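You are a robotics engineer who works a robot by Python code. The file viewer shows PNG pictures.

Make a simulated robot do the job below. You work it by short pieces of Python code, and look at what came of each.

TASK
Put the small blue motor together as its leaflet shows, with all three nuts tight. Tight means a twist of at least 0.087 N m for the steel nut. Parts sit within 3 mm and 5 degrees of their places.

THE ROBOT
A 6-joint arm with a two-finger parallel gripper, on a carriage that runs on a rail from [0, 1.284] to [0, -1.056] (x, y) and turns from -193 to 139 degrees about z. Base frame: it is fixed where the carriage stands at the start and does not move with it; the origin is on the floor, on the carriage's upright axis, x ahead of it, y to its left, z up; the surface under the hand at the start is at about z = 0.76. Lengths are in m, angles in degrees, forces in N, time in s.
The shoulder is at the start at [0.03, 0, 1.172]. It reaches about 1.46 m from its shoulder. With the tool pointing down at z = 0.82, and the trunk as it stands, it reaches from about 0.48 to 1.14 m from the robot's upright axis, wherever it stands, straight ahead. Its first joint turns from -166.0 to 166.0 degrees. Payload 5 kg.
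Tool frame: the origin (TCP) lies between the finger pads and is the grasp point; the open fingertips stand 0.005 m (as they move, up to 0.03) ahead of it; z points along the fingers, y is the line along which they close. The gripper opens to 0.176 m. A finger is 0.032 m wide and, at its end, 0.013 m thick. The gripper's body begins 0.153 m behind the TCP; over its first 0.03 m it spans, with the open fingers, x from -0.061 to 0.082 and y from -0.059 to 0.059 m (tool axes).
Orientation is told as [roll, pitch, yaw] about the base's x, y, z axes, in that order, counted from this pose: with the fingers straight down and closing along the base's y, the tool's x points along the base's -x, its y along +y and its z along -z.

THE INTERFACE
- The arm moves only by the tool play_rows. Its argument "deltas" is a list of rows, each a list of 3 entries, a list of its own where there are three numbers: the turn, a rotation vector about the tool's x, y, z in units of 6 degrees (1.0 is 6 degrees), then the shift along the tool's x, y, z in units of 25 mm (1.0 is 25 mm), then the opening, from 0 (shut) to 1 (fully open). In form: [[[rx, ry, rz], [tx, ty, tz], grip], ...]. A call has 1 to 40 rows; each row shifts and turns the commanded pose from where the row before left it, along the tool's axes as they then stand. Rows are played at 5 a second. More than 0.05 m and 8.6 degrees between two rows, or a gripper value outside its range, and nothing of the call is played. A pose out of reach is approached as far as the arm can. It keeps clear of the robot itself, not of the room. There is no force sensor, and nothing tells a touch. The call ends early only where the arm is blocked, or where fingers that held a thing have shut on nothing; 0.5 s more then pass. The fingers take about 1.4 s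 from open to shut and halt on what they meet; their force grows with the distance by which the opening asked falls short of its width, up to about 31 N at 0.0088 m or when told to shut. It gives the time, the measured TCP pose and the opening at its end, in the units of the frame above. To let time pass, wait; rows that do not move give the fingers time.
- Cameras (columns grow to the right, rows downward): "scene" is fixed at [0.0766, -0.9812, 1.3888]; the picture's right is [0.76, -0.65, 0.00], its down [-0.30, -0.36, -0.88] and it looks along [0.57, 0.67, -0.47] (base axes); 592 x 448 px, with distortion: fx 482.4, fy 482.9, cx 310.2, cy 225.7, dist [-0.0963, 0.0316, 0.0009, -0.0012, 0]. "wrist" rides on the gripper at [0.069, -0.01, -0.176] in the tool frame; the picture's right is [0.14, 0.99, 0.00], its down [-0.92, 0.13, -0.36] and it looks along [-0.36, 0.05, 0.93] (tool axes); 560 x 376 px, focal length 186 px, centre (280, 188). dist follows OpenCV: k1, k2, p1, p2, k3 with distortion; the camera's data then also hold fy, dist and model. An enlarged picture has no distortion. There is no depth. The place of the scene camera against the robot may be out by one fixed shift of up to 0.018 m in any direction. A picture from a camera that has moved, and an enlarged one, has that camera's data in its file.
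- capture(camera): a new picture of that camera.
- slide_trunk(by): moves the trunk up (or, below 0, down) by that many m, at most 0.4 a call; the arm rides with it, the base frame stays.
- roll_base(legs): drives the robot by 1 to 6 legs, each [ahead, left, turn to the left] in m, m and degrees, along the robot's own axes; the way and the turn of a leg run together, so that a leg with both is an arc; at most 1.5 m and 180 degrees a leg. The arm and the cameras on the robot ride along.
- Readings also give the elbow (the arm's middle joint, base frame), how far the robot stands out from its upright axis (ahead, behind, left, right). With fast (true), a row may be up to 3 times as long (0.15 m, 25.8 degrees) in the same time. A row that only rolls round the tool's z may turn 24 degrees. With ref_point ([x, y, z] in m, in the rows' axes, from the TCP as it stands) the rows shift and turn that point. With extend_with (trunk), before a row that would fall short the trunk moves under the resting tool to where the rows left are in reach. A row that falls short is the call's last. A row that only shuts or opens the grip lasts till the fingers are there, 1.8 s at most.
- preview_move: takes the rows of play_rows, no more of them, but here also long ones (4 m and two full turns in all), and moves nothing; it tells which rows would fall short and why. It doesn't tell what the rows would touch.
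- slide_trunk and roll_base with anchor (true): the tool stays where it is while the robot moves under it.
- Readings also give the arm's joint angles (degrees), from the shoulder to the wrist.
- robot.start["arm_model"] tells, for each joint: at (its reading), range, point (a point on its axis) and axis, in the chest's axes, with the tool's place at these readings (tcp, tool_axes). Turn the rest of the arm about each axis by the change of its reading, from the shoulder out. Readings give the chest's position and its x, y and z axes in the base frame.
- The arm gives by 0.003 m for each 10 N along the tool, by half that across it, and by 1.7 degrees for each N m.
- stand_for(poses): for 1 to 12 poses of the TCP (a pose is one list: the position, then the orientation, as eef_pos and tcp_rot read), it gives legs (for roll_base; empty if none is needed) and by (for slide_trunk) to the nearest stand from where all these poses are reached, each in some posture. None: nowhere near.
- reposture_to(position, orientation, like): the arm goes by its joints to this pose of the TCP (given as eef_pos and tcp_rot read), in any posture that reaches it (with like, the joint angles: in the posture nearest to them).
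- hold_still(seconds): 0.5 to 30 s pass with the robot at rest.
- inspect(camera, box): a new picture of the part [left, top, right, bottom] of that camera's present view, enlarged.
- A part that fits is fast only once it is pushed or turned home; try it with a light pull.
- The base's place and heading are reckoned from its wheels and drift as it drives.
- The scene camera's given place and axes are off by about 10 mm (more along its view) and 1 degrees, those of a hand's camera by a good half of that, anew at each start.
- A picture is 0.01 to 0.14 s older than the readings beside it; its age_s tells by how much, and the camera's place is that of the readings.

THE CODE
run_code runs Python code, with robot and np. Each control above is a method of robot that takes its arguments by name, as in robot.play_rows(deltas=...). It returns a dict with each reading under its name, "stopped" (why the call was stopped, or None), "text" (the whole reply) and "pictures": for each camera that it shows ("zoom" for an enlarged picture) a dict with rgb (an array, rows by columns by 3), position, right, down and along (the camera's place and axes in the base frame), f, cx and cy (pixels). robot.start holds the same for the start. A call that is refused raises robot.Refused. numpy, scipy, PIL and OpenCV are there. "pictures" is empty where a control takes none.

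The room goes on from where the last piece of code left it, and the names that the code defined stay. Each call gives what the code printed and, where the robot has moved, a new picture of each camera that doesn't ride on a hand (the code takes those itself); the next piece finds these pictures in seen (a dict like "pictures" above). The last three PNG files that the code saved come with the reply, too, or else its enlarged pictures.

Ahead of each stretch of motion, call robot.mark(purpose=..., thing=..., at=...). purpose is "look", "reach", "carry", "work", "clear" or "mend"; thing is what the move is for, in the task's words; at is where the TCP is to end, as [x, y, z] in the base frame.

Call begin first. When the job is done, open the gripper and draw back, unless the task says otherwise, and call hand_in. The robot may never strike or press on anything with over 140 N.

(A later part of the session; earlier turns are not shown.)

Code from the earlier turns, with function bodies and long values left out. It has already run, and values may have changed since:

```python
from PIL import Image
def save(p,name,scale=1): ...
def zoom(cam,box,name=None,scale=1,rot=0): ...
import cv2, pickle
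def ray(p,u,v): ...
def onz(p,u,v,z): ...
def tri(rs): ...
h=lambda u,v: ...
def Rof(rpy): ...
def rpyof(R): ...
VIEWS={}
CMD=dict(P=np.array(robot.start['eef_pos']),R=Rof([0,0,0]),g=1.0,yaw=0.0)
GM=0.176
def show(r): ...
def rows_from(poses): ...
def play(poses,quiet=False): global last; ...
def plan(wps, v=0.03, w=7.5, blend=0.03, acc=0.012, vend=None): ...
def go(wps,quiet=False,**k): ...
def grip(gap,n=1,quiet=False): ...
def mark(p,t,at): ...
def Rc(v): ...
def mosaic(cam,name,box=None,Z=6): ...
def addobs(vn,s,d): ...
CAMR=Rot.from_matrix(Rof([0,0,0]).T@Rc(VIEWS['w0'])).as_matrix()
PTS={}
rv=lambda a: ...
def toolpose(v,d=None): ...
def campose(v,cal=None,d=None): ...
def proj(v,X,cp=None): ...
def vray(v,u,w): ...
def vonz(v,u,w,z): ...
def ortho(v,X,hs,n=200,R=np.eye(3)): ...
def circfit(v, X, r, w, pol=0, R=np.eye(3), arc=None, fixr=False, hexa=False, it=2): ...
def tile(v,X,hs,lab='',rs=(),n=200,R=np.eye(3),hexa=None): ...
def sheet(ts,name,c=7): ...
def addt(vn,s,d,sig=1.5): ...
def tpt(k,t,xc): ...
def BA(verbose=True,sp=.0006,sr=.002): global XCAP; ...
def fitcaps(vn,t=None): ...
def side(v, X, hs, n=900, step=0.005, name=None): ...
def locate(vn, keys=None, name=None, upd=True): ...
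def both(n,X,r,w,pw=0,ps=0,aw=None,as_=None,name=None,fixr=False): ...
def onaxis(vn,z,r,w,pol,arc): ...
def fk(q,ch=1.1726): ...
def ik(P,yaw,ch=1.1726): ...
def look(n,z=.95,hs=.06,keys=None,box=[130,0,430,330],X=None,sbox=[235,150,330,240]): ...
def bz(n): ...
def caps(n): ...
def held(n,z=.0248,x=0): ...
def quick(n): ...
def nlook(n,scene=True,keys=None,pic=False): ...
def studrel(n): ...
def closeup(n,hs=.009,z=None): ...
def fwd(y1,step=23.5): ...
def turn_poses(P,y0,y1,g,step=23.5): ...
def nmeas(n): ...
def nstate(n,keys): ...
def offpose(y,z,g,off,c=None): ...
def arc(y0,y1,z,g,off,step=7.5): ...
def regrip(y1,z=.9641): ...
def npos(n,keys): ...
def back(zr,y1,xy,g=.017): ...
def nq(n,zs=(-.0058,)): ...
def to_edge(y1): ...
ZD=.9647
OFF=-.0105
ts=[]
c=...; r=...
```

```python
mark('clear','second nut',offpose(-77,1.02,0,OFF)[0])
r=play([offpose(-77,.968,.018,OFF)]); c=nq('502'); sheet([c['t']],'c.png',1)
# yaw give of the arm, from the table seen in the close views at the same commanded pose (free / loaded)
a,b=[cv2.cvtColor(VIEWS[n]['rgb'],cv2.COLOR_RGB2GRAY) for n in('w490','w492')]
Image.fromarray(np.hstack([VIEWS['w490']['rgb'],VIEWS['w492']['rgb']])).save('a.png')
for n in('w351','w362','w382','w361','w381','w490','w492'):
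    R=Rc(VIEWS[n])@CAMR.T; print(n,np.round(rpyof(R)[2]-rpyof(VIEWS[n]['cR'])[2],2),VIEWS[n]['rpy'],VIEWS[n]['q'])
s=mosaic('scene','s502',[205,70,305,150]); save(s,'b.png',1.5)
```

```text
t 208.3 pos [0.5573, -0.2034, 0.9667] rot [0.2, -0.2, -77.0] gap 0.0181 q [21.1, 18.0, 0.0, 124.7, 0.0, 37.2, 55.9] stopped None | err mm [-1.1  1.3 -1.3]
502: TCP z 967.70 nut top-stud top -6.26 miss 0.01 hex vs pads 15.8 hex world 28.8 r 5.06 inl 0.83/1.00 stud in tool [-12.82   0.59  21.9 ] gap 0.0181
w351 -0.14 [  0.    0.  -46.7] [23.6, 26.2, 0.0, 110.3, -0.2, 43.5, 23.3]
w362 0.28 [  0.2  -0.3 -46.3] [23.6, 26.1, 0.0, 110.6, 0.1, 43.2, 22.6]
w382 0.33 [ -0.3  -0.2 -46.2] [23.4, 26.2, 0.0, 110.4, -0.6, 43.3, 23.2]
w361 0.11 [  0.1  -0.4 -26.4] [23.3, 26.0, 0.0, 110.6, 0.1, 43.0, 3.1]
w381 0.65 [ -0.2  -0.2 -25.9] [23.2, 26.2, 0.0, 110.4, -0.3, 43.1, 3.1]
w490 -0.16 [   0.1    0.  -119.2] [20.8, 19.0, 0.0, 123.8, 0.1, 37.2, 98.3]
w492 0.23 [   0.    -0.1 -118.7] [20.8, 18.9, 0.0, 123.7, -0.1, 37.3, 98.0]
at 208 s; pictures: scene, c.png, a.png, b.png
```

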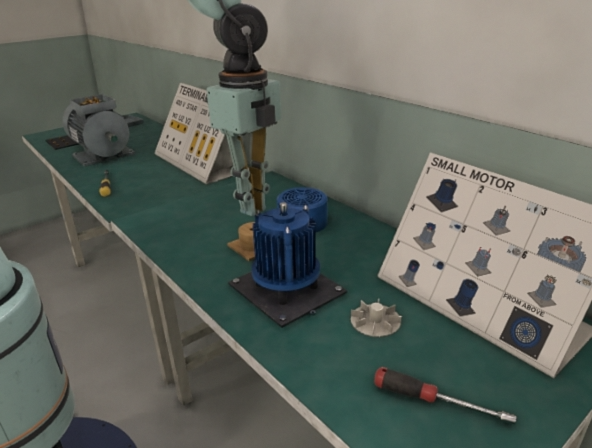

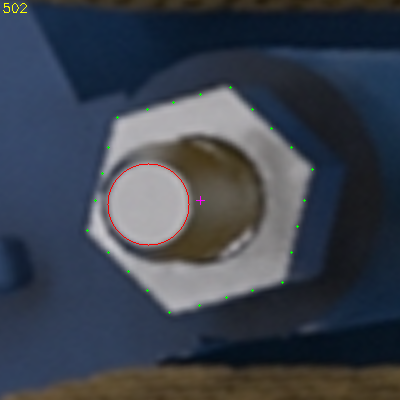

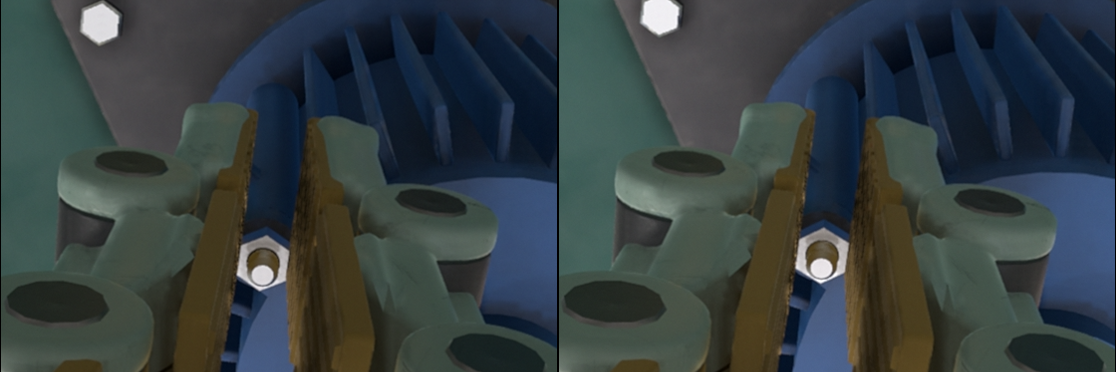

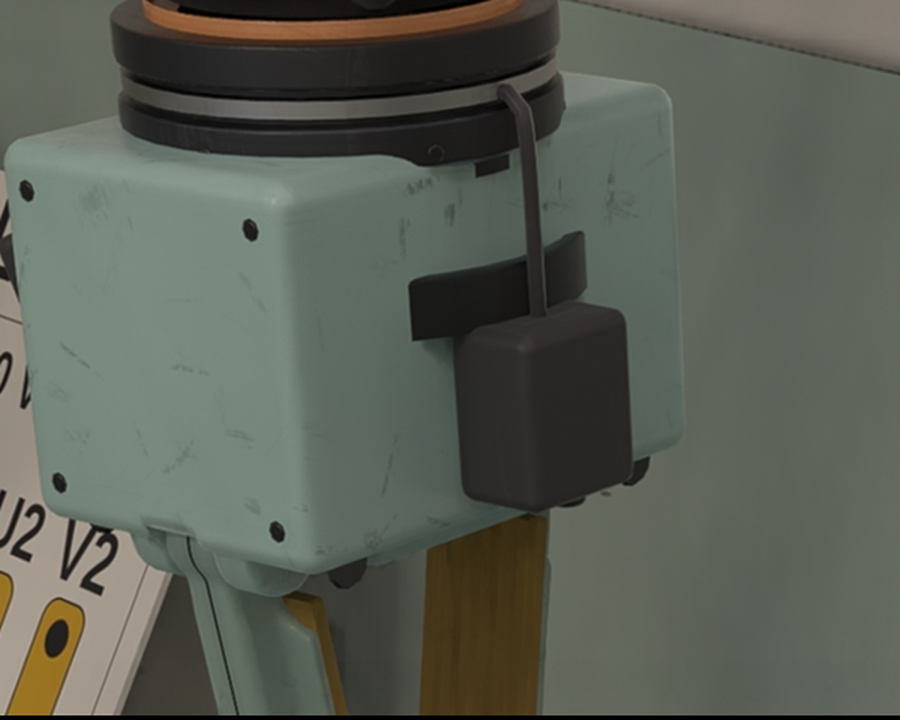

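```python
P,R=toolpose(VIEWS['w502'])
for uv in((465,497),(630,487)):
    o,d=vray(VIEWS['s502'],uv[0]/1.5,uv[1]/1.5); 
o,d=vray(VIEWS['s502'],540/1.5,508/1.5); X=o+d*((P-R[:,0]*.061-o)@R[:,0])/(d@R[:,0]); print('rear box low corner in tool',R.T@(X-P))
N=PTS['nutC']; yn=89.; t=N[:2]+[0,-.012]
mark('reach','third nut',np.r_[t,.79])
p=CMD['P']
r=go([(np.r_[p[:2],.985],-77,.018),([p[0]-.02,p[1]-.02,1.025],-50,.02),([.54,-.35,1.025],25,.02),(np.r_[t[0]-.005,t[1]-.015,.96],70,.02),(np.r_[t[0],t[1]-.004,.87],yn,.02),(np.r_[t,.804],yn,.02)],v=.035,w=8.3,blend=.035,vend=.003)
v=mosaic('wrist','w51',[60,0,460,300]); locate('w51',['nutC','fan'],upd=False); save(v,'a.png',.5)
s=mosaic('scene','s51',[255,170,365,330]); save(s,'b.png',1)
P,R=toolpose(v); print(R.T@(N-P)); print(caps('51')); sheet([tile(v,N,.02,'',[],600)],'c.png',1)
```

```text
rear box low corner in tool [-0.061  -0.0158 -0.166 ]
t 213.9 pos [0.5766, -0.3816, 0.802] rot [0.1, 0.0, 88.8] gap 0.0207 q [34.7, 36.4, 0.0, 117.9, -0.5, 25.8, -123.2] stopped None | err mm [ 1.   0.8 -2. ]
w51 d [ 0.86  1.69 -1.19 -0.33 -0.14  2.67] {'nutC': 0.0, 'fan': 0.1}
[-0.0103  0.001   0.0375]
(0.0207, [[16.86, 28.6, -16.59], [16.86, -28.3, -16.6]])
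at 214 s; pictures: scene, a.png, b.png, c.png
```

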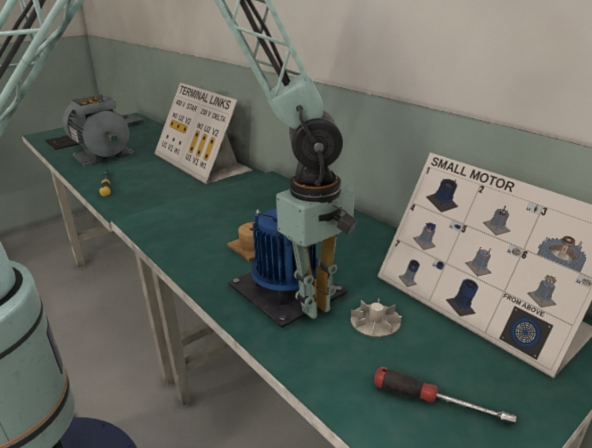

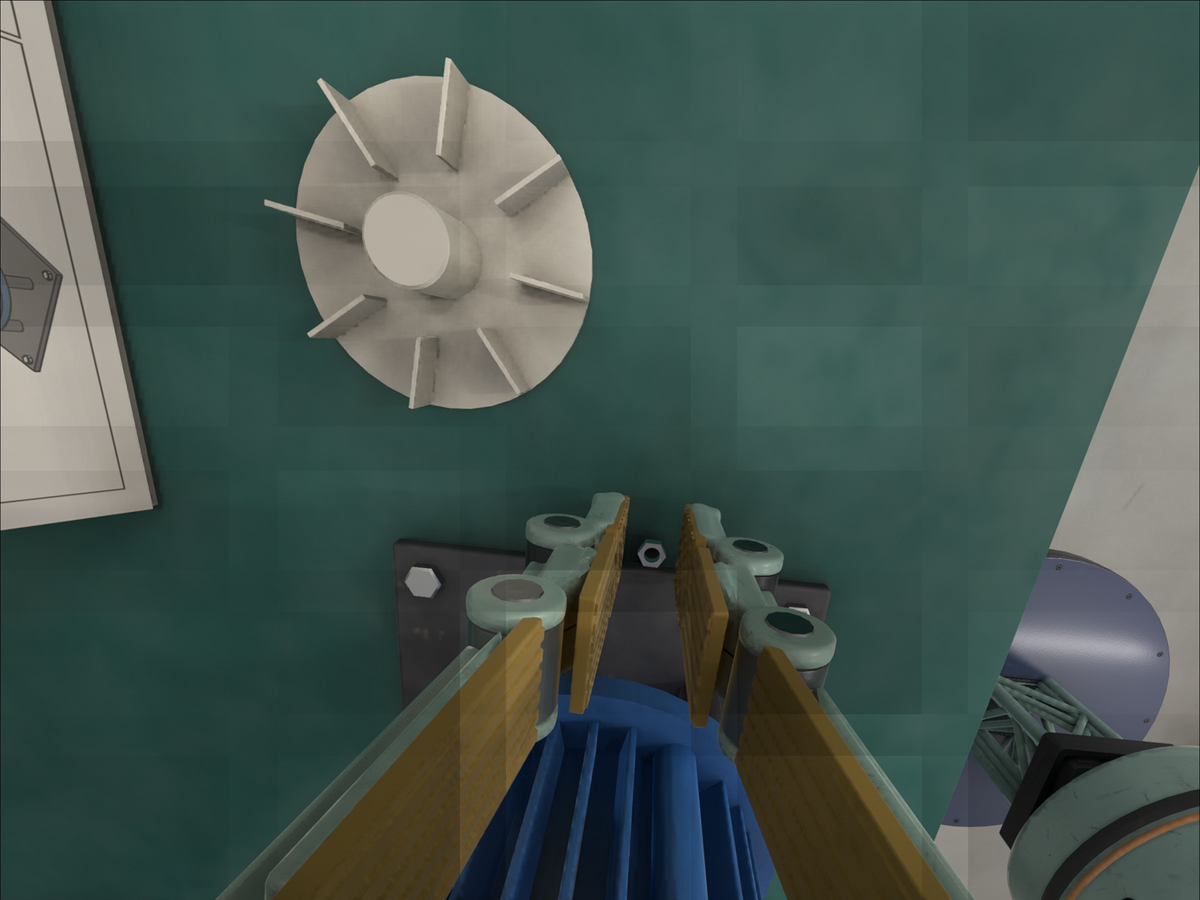

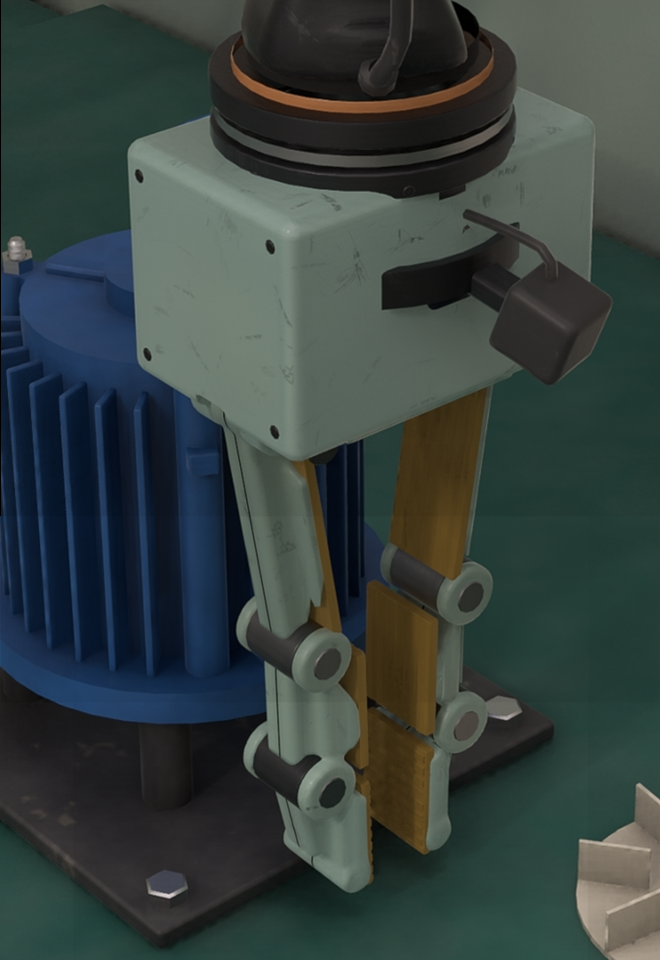

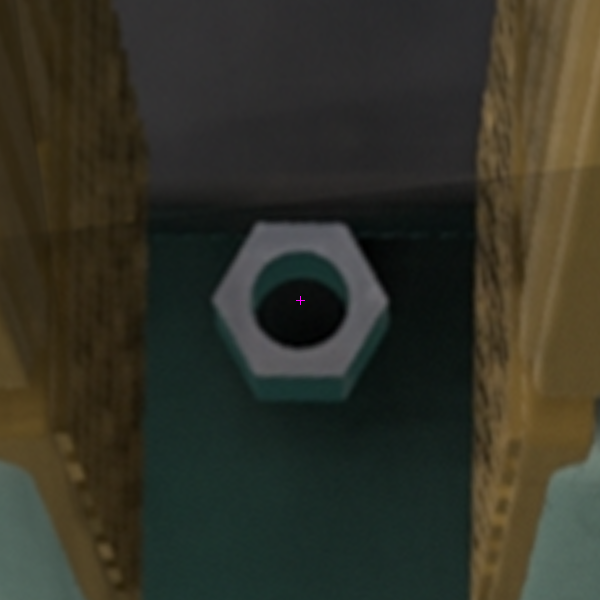

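```python
t=CMD['P']+np.array([-.0006,-.0016,-.0130])
r=go([(t+[0,0,.009],yn,.019),(t,yn,.018)],v=.004,acc=.002)
r=grip(.004); quick('52'); t0=held('52',.0246,-.012); ts=[t0]
if .009<r['finger_gap']<.0125:
    mark('carry','third nut',t+[0,-.024,0])
    r=go([(t+[0,-.024,0],yn,.004)],v=.008,acc=.004); quick('53'); ts.append(held('53',.0246,-.012))
sheet(ts,'c.png',2)
```

```text
t 215.6 pos [0.576, -0.3819, 0.7898] rot [0.0, 0.0, 88.8] gap 0.0179 q [35.0, 37.4, 0.0, 118.0, -0.4, 24.6, -123.5] stopped None | err mm [ 1.   2.1 -1.2]
t 216.8 pos [0.5761, -0.3817, 0.7903] rot [0.1, 0.2, 89.4] gap 0.0116 q [35.0, 37.4, 0.0, 118.0, -0.5, 24.6, -123.9] stopped None | err mm [ 1.1  2.3 -0.7]
nut in tool [-12.65  -0.03  24.6 ] [-12.66  -0.02  24.6 ] r 3.25 5.09 ph 59.1
t 218.2 pos [0.5743, -0.4067, 0.7879] rot [0.1, 0.1, 89.4] gap 0.0116 q [36.6, 38.1, 0.0, 116.3, -0.4, 25.7, -125.7] stopped None | err mm [-0.7  1.3 -3.1]
nut in tool [-12.78  -0.    24.6 ] [-12.79  -0.    24.6 ] r 3.25 5.08 ph 0.3
at 218 s; pictures: scene, c.png
```

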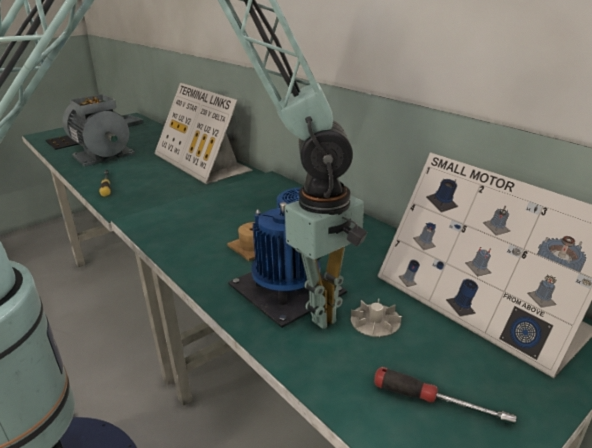

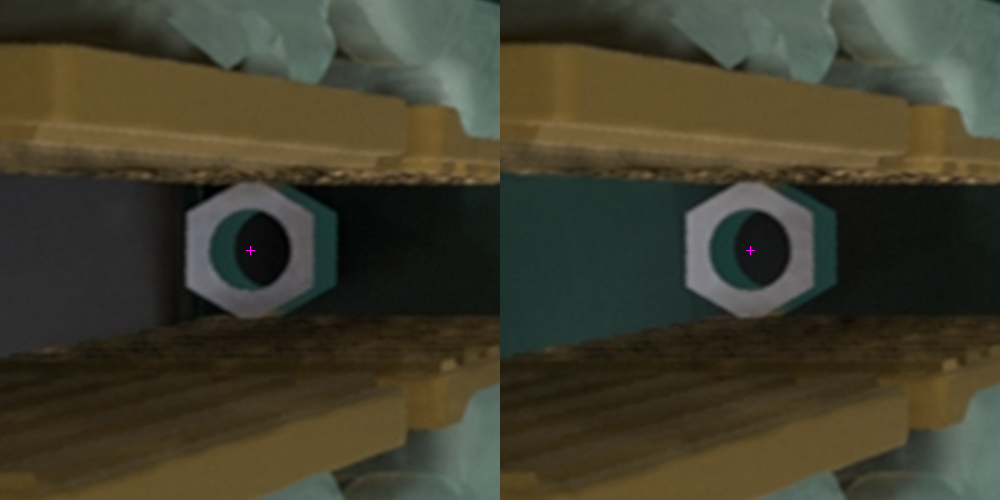

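```python
N=np.r_[CMD['P'][:2]+[0,.0126],PTS['nutC'][2]]; z=CMD['P'][2]; yn=119.5
mark('reach','third nut',np.r_[N[:2],z])
r=play([(CMD['P']+[0,0,.0008],CMD['R'],.018/GM)],True)
r=go([(np.r_[N[:2],z+.001],yn,.018)],v=.004,acc=.002,w=8)
quick('54'); t0=held('54',.0256); sheet([t0],'c.png',1)
```

```text
t 220.3 pos [0.5748, -0.3946, 0.792] rot [-0.3, 0.1, 119.8] gap 0.0177 q [36.0, 37.5, 0.0, 117.2, 0.3, 25.2, -156.0] stopped None | err mm [-0.2  0.8  0. ]
nut in tool [-0.88 -0.47 25.6 ] [-0.89 -0.47 25.6 ] r 3.24 5.08 ph 29.3
at 220 s; pictures: scene, c.png
```

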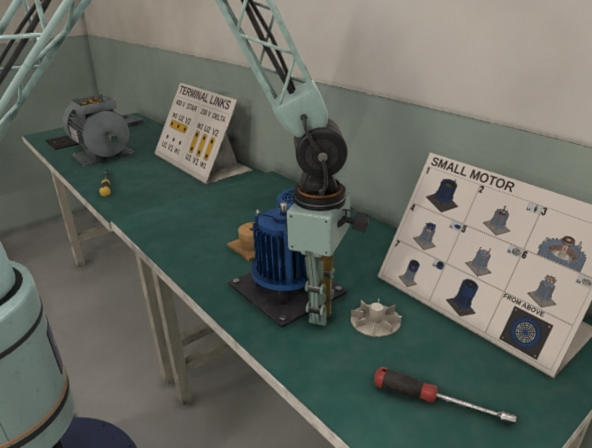

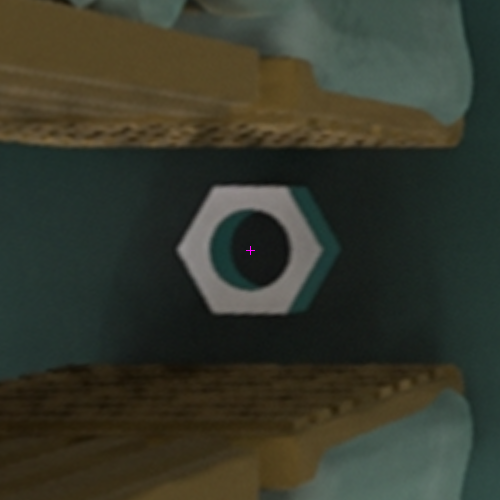

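```python
t=CMD['P']+CMD['R']@np.array([-.0006,-.0003,.0015])
r=play([(t,CMD['R'],.018/GM),(t,CMD['R'],0)])
quick('55'); t0=held('55',.0245)
if .009<r['finger_gap']<.0108:
    ST=PTS['studF']; mark('carry','third nut',np.r_[ST[:2],.968])
    r=go([(np.r_[t[:2],.92],yn,0),(np.r_[t[:2]+[-.002,.005],1.005],126,0),(np.r_[ST[:2],1.005],136,0),(np.r_[ST[:2],.9805],137,0)],blend=.03,vend=.002)
    KF=['fan','cowl','wood','studL','studR']
    v=mosaic('wrist','w56',[0,0,460,340]); locate('w56',KF,'c.png',upd=False); save(v,'a.png',.5)
    t1=held('56',.0245); s=mosaic('scene','s56',[245,190,335,260]); sheet([t1,side(s,ST,.025,500,.002)],'b.png',2)
    P,R=toolpose(v); print('axis-stud',(P+R@[0,0,.0245]-ST)*1e3)
```

```text
t 221.2 pos [0.5747, -0.3939, 0.7889] rot [-0.2, 0.0, 119.6] gap 0.0098 q [35.9, 37.7, 0.0, 117.4, 0.4, 24.9, -155.9] stopped None | err mm [-0.3  0.9 -1.6]
nut in tool [ 0.02  0.03 24.5 ] [-0.01  0.02 24.5 ] r 3.26 5.07 ph 29.8
t 224.2 pos [0.5606, -0.313, 0.9796] rot [0.1, 0.0, 137.4] gap 0.0098 q [30.6, 20.5, 0.0, 117.9, -0.1, 41.5, -167.8] stopped None | err mm [-0.1  2.  -0.9]
w56 d [-1.    1.46  0.74 -0.86  0.93  6.97] {'fan': 0.4, 'cowl': 0.2, 'wood': 0.5, 'studL': 0.5, 'studR': 0.6}
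nut in tool [-0.04  0.04 24.5 ] [-0.02  0.04 24.5 ] r 3.28 5.06 ph 30.3
axis-stud [-1.0276  1.4376 10.9168]
at 224 s; pictures: scene, c.png, a.png, b.png
```

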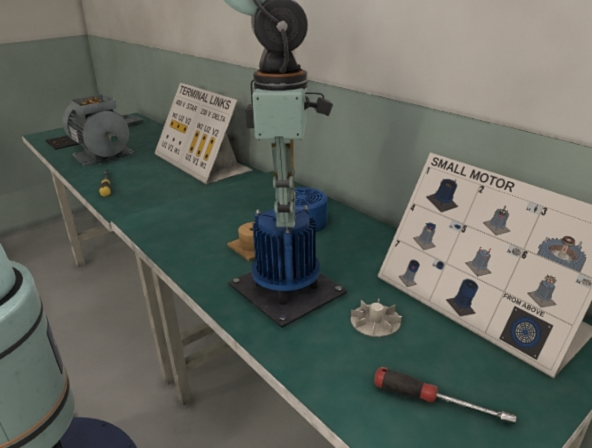

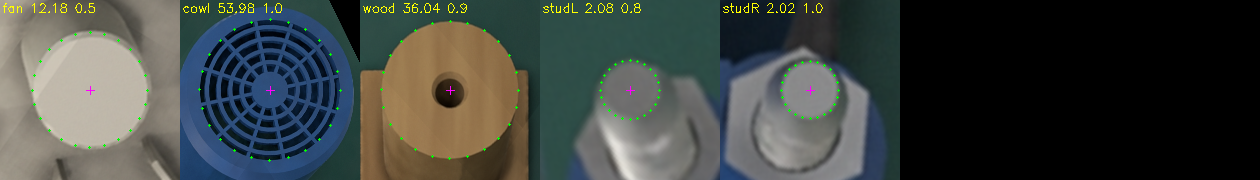

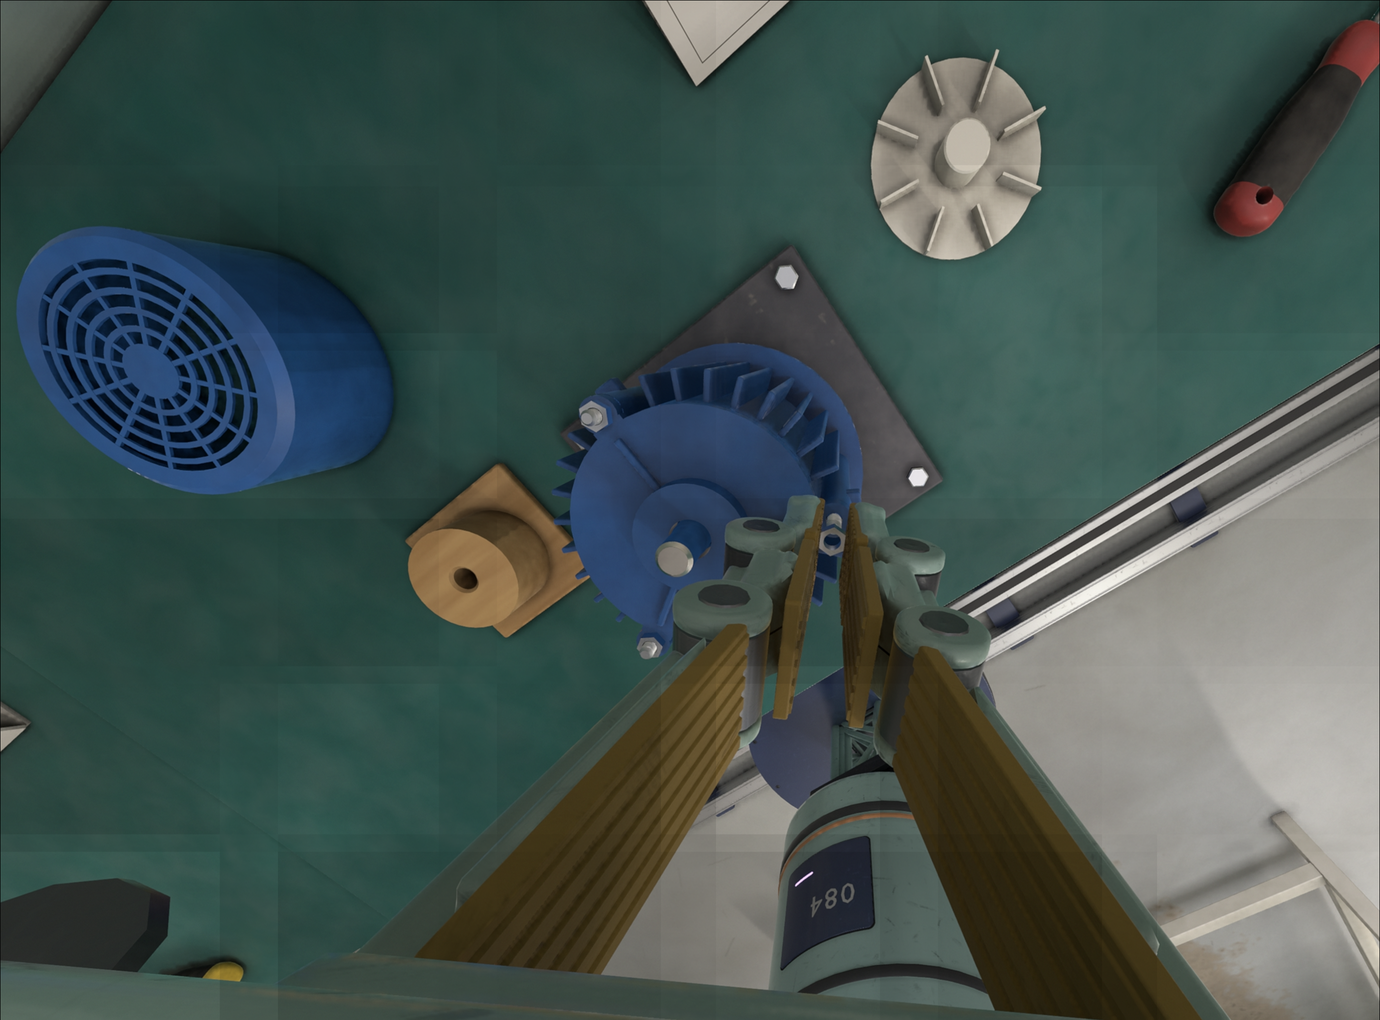

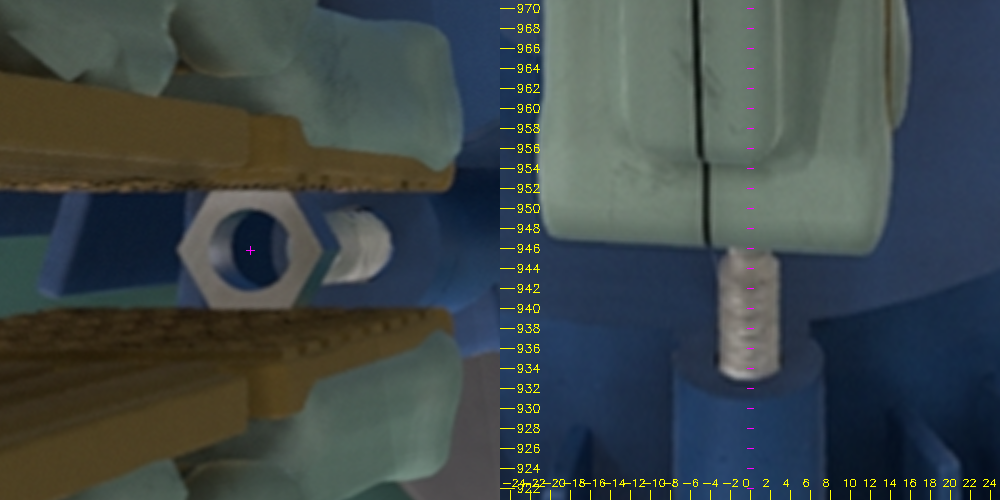

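```python
NT=np.array([0,0,.0245])
def npos(n,keys):
    v=mosaic('wrist','w'+n,[0,0,400,300]); locate('w'+n,keys,upd=False); P,R=toolpose(v); t=held(n,NT[2],NT[0]); e=P+R@NT-ST
    print('nut top - stud top',np.round(e*1e3,2)); sheet([t],'b.png',1); return e
xy=CMD['P'][:2]+[.0005,-.0011]
r=go([(np.r_[xy,.978],137,0),(np.r_[xy,.9752],137,0)],v=.002,acc=.001)
e=npos('57',KF)
```

```text
t 225.3 pos [0.5614, -0.3135, 0.9725] rot [0.1, 0.0, 137.2] gap 0.0098 q [30.6, 21.1, 0.0, 118.1, -0.1, 40.8, -167.8] stopped None | err mm [ 0.2  2.6 -2.7]
w57 d [-0.46  1.59 -0.69 -1.15  0.82  6.42] {'fan': 0.5, 'cowl': 0.4, 'wood': 0.5, 'studL': 0.3, 'studR': 0.5}
nut in tool [-0.08  0.01 24.5 ] [ 0.01  0.07 24.5 ] r 3.26 5.07 ph 30.5
nut top - stud top [0.02 0.47 4.18]
at 225 s; pictures: scene, b.png
```

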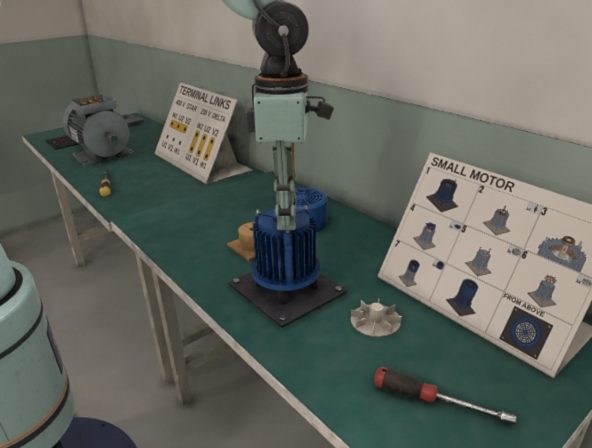

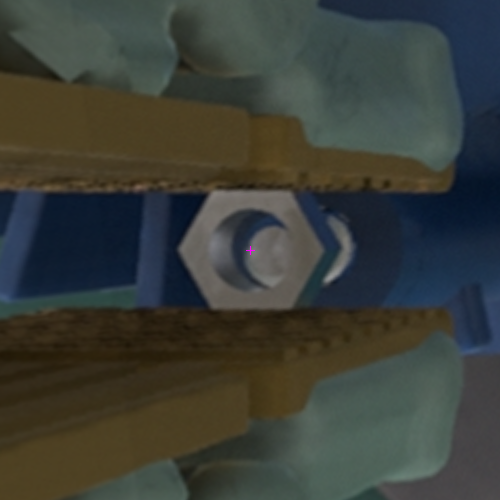

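```python
xy=xy+[0,-.0003]
r=go([(np.r_[xy,.9744],137,0),(np.r_[xy,.9676],137,0)],v=.0015,acc=.0008)
a=nq('58',(-.0022,)); ts=[a['t']]
if abs(a['h']+.0022)<.0005:
    mark('work','third nut',np.r_[ST[:2],.965])
    fwd(-198); a=nq('59',(-.0031,)); xy=ST[:2]+[.0002,-.0005]
    back(.9673,102,xy); b=nstate('60',['fan','cowl','wood','studF','studR']); ts+=[a['t'],b['t']]
sheet(ts,'c.png',3)
```

```text
t 226.8 pos [0.56, -0.3151, 0.966] rot [0.1, 0.0, 137.2] gap 0.0098 q [30.7, 21.5, 0.0, 118.5, -0.1, 40.0, -167.8] stopped None | err mm [-1.2  1.3 -1.6]
58: TCP z 967.30 nut top-stud top -2.19 miss 0.01 hex vs pads -0.3 hex world 46.7 r 5.06 inl 1.00/1.00 stud in tool [ 0.29  0.02 21.47] gap 0.0098
t 231.1 pos [0.5606, -0.3164, 0.9658] rot [0.0, -0.1, 162.6] gap 0.0098 q [30.7, 21.6, 0.0, 118.5, 0.0, 40.0, 166.6] stopped None | err mm [-0.6  0.  -1.8]
59: TCP z 967.30 nut top-stud top -3.08 miss 0.02 hex vs pads 0.2 hex world 12.2 r 5.05 inl 0.96/1.00 stud in tool [-0.05  0.04 21.47] gap 0.0098
w60 d [-0.77  1.05 -0.96  2.6  -0.42 13.19] {'fan': 0.0, 'studF': 0.3, 'studR': 0.4}
60: TCP z 966.34 nut top-stud top -3.18 miss 0.01 hex vs pads 0.6 hex world 13.4 r 5.07 inl 1.00/1.00 stud in tool [ 0.62 -0.39 20.51] gap 0.0172
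at 235 s; pictures: scene, c.png
```

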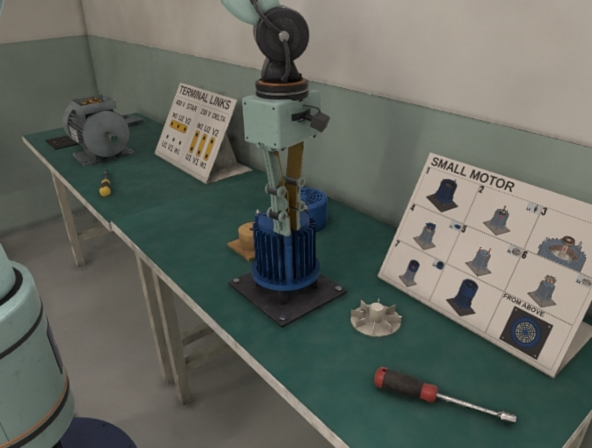

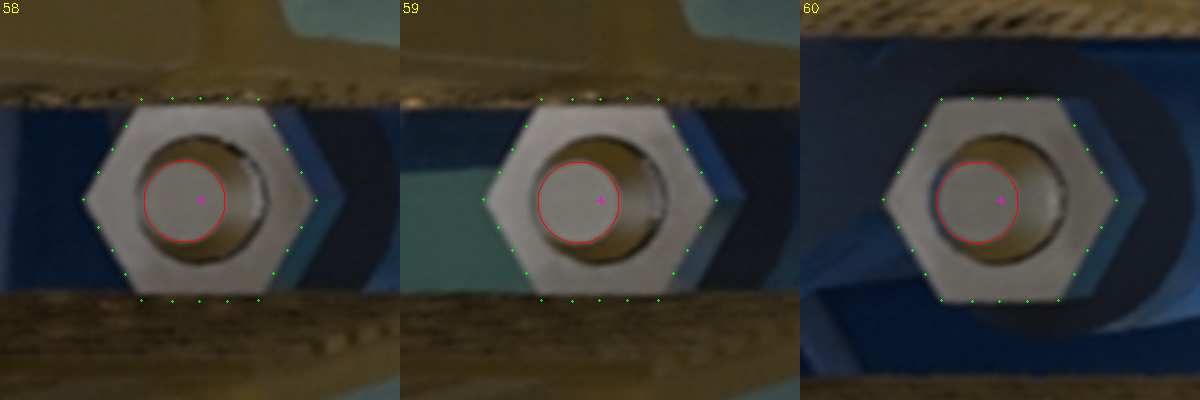

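```python
xy=xy+[.0003,-.0002]; ts=[]; h0=-.00312
for i,(z,y1,g) in enumerate(((.967,-198,0),(.9665,-198,0),(.9661,-120,.006))):
    if i: back(.9673,102,xy)
    r=play([(np.r_[xy,z],CMD['R'],g/GM)])
    if r['finger_gap']<.009: break
    r=play(turn_poses(CMD['P'],102,y1,g)); CMD['yaw']=y1; h0-=(102-y1)/360e3; c=nq(f'61{i}',(h0,)); ts.append(c['t'])
    if r['stopped'] or abs(c['h']-h0)>.0004 or abs(c['ph'])>4: break
sheet(ts,'c.png',3)
```

```text
t 235.7 pos [0.5604, -0.3146, 0.9643] rot [-0.1, -0.2, 102.3] gap 0.0099 q [30.8, 21.6, 0.0, 118.6, 0.3, 39.8, -133.4] stopped None | err mm [-0.8  1.1 -2.7]
t 239.6 pos [0.5602, -0.3149, 0.9628] rot [0.2, -0.1, 162.1] gap 0.0099 q [30.7, 21.6, 0.0, 118.5, -0.3, 39.9, 167.6] stopped None | err mm [-1.   0.8 -4.2]
610: TCP z 966.70 nut top-stud top -3.95 miss 0.02 hex vs pads 0.4 hex world 12.4 r 5.03 inl 0.97/1.00 stud in tool [ 0.23  0.07 20.87] gap 0.0099
t 244.6 pos [0.5599, -0.314, 0.9642] rot [-0.2, 0.2, 102.4] gap 0.0102 q [30.7, 21.5, 0.0, 118.7, 0.0, 39.6, -133.0] stopped None | err mm [-1.3  1.7 -2.3]
t 248.4 pos [0.5606, -0.3155, 0.9647] rot [0.1, 0.2, 162.3] gap 0.0102 q [30.7, 21.6, 0.0, 118.6, -0.1, 39.7, 167.1] stopped None | err mm [-0.6  0.2 -1.8]
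611: TCP z 966.20 nut top-stud top -4.83 miss 0.03 hex vs pads 0.6 hex world 12.6 r 5.04 inl 0.96/1.00 stud in tool [ 0.21  0.06 20.37] gap 0.0102
t 253.7 pos [0.5614, -0.3134, 0.9649] rot [-0.2, 0.0, 102.5] gap 0.0101 q [30.6, 21.6, 0.0, 118.6, 0.1, 39.8, -133.3] stopped None | err mm [ 0.2  2.3 -1.2]
t 256.7 pos [0.5609, -0.3162, 0.9661] rot [0.3, -0.1, -119.9] gap 0.0101 q [30.7, 21.5, 0.0, 118.7, -0.2, 39.5, 89.3] stopped None | err mm [-0.3 -0.5  0. ]
612: TCP z 965.80 nut top-stud top -5.52 miss 0.02 hex vs pads 0.2 hex world 30.2 r 5.06 inl 1.00/1.00 stud in tool [ 0.17  0.05 19.97] gap 0.0101
at 257 s; pictures: scene, c.png
```

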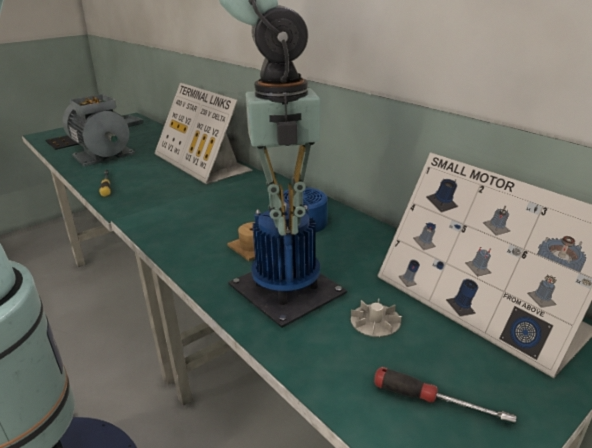

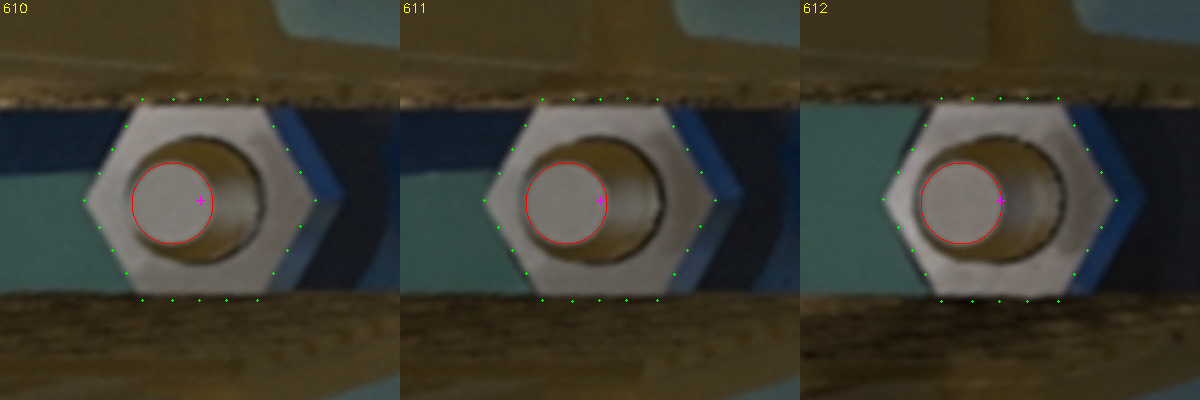

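```python
OFF=.0117; xy=ST[:2]+[.0002,-.0004]
mark('work','third nut',offpose(-140,.964,0,OFF)[0])
ps=[(np.r_[xy,.968],CMD['R'],.017/GM)]
for s in np.linspace(0,1,9)[1:]: ps.append(offpose(-120+60*s,.968-.0028*np.clip((s-.7)/.3,0,1),.017,OFF*min(1,s/.7)))
r=play(ps); CMD['yaw']=-60
c=nq('62'); sheet([c['t'],closeup('62',.025)],'c.png',2)
```

```text
t 258.8 pos [0.5669, -0.3258, 0.9629] rot [0.1, 0.1, -59.6] gap 0.0173 q [31.3, 22.5, 0.0, 117.1, 0.2, 40.6, 28.1] stopped None | err mm [ 0.2 -0.2 -2.3]
62: TCP z 964.90 nut top-stud top -5.33 miss 0.0 hex vs pads -0.5 hex world 29.5 r 5.04 inl 1.00/1.00 stud in tool [11.19  0.08 19.07] gap 0.0173
at 259 s; pictures: scene, c.png
```

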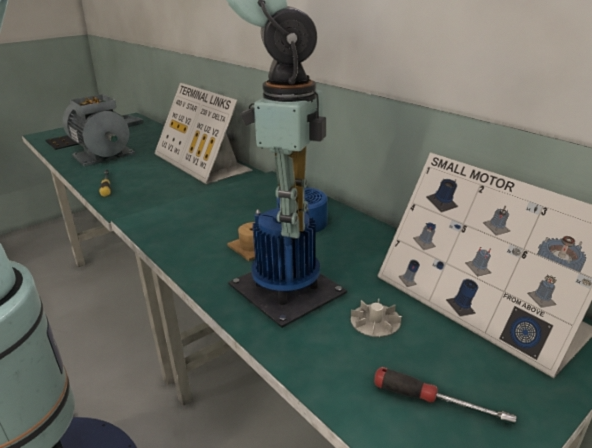

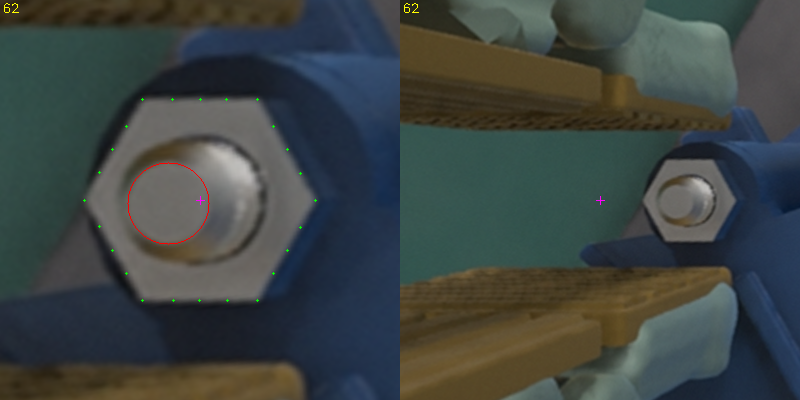

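```python
ZD=.9642; ts=[]
r=play([offpose(-60,ZD,0,OFF)]); ok=.009<r['finger_gap']<.0106
for i in range(2):
    if not ok: break
    r=play(arc(-60,-179.5,ZD,0,OFF,8.4)); CMD['yaw']=-179.5; c=nq(f'63{i}'); ts.append(c['t'])
    ok=abs(c['ph'])<2 and .009<r['finger_gap']<.0105
    if ok: r=regrip(-60,ZD); show(r); ok=.009<r['finger_gap']<.0106
if ok:
    for i,y in enumerate((-112,-126,-138,-150)):
        r=play(arc(CMD['yaw'],y,ZD-.0003,0,OFF,7.5)); CMD['yaw']=y; c=nq(f'64{i}'); ts.append(c['t'])
        if abs(c['ph'])>7 or r['finger_gap']<.009: break
sheet(ts,'c.png',3)
```

```text
t 259.4 pos [0.5664, -0.3274, 0.9617] rot [0.1, -0.1, -59.7] gap 0.0101 q [31.2, 22.5, 0.0, 117.4, 0.0, 40.0, 28.4] stopped None | err mm [-0.3 -1.8 -2.5]
t 263.0 pos [0.5492, -0.3147, 0.9613] rot [0.3, 0.5, -179.2] gap 0.0101 q [31.2, 21.0, 0.0, 120.2, -0.1, 38.2, 148.1] stopped None | err mm [ 0.   0.8 -2.9]
630: TCP z 963.90 nut top-stud top -5.74 miss 0.02 hex vs pads 0.1 hex world 30.6 r 5.07 inl 1.00/1.00 stud in tool [10.94  0.13 18.07] gap 0.0101
t 267.5 pos [0.5671, -0.3262, 0.9616] rot [-0.3, 0.0, -59.6] gap 0.01 q [31.2, 22.5, 0.0, 117.3, -0.2, 40.2, 28.6] stopped None | err mm [ 0.4 -0.6 -2.6]
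t 270.9 pos [0.5497, -0.3153, 0.9613] rot [0.6, 0.1, -179.6] gap 0.01 q [31.1, 21.0, 0.0, 120.1, -0.7, 38.5, 149.1] stopped None | err mm [ 0.5  0.2 -2.9]
631: TCP z 963.90 nut top-stud top -6.11 miss 0.03 hex vs pads -0.0 hex world 30.5 r 5.06 inl 1.00/1.00 stud in tool [10.91  0.13 18.07] gap 0.01
t 275.5 pos [0.5667, -0.3257, 0.9607] rot [0.1, -0.3, -59.5] gap 0.0101 q [31.3, 22.4, 0.0, 117.6, 0.0, 39.8, 28.3] stopped None | err mm [-0.  -0.1 -3.5]
t 277.3 pos [0.5569, -0.3262, 0.9615] rot [0.4, 0.0, -111.6] gap 0.0101 q [31.9, 21.8, 0.0, 118.7, 0.2, 39.0, 79.5] stopped None | err mm [ 0.4  0.1 -2.4]
640: TCP z 963.60 nut top-stud top -6.32 miss 0.04 hex vs pads 0.9 hex world 38.9 r 5.06 inl 1.00/1.00 stud in tool [11.17  0.11 17.77] gap 0.0101
t 278.0 pos [0.5549, -0.3245, 0.9616] rot [0.0, -0.1, -125.6] gap 0.0107 q [31.8, 21.7, 0.0, 118.7, 0.0, 39.5, 93.8] stopped None | err mm [ 0.9  0.4 -2.3]
641: TCP z 963.60 nut top-stud top -6.26 miss 0.0 hex vs pads 3.4 hex world 27.4 r 5.06 inl 1.00/1.00 stud in tool [10.98  0.04 17.77] gap 0.0107
t 278.8 pos [0.5512, -0.3228, 0.9628] rot [0.5, 0.1, -137.3] gap 0.0108 q [31.7, 21.4, 0.0, 119.4, 0.0, 38.6, 105.6] stopped None | err mm [-1.   0.5 -1.1]
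642: TCP z 963.60 nut top-stud top -6.18 miss 0.04 hex vs pads 9.4 hex world 21.4 r 5.06 inl 0.91/1.00 stud in tool [10.73  0.14 17.77] gap 0.0108
at 279 s; pictures: scene, c.png
```

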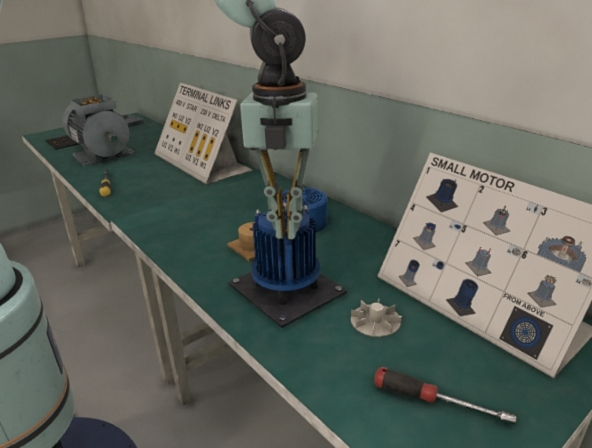

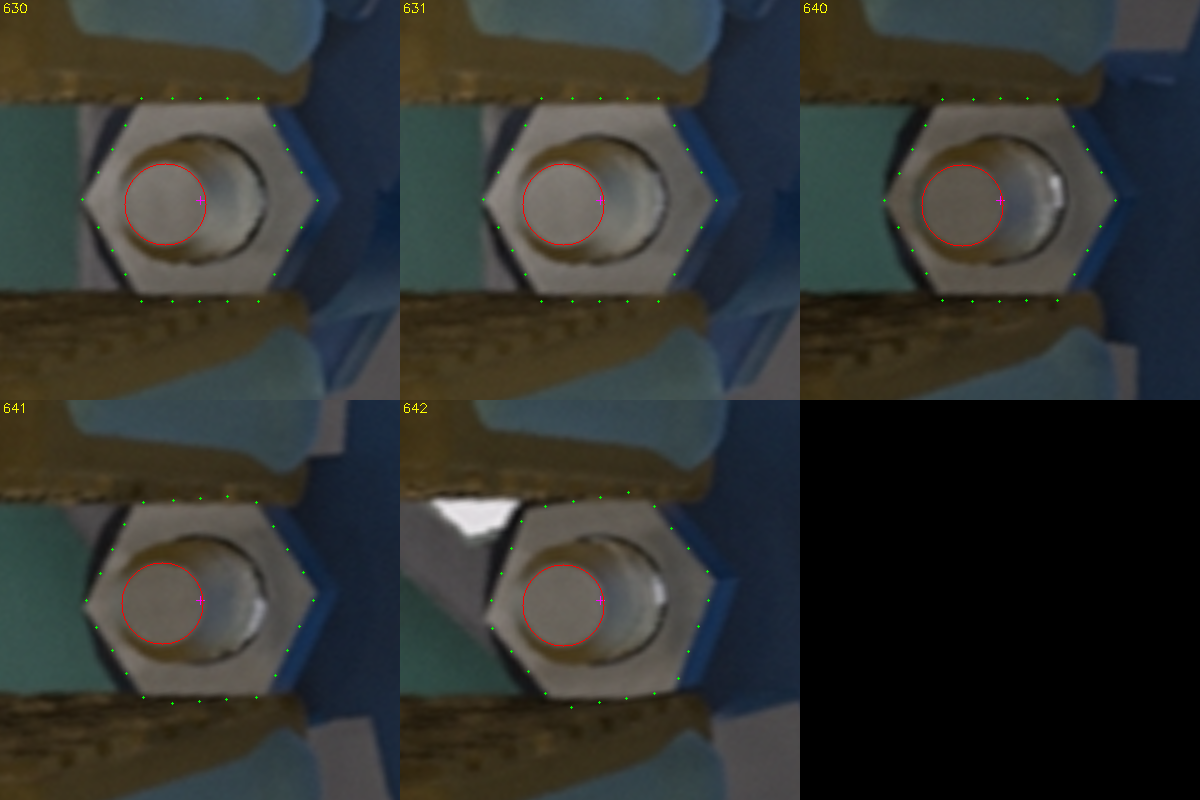

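```python
p=zoom('scene',[490,295,560,365]); im=p['rgb']; Image.fromarray(im).resize((1184,900),Image.LANCZOS).save('c.png')
acc=np.mean([zoom('scene',[490,285,560,365])['rgb'].astype(np.float32) for i in range(4)],0)
src=np.float32([[467,233],[914,455],[727,835],[292,591]])/2-.5; dst=np.float32([[0,0],[1000,0],[1000,1000],[0,1000]])
top=cv2.warpPerspective(acc,cv2.getPerspectiveTransform(src,dst),(1000,1000),flags=cv2.INTER_CUBIC); Image.fromarray(np.clip(top*1.5,0,255).astype(np.uint8)).save('a.png')
F=PTS['fan'];C=PTS['cowl']
sheet([side(VIEWS['s0'],np.r_[F[:2],.778],.06,600,.005),tile(VIEWS['w51'],np.r_[F[:2],.782],.06,'',[],600),side(VIEWS['s0'],np.r_[C[:2],.80],.085,600,.01),tile(VIEWS['w56'],C,.085,'',[],600)],'b.png',2)
```

```text
at 279 s; pictures: c.png, a.png, b.png
```

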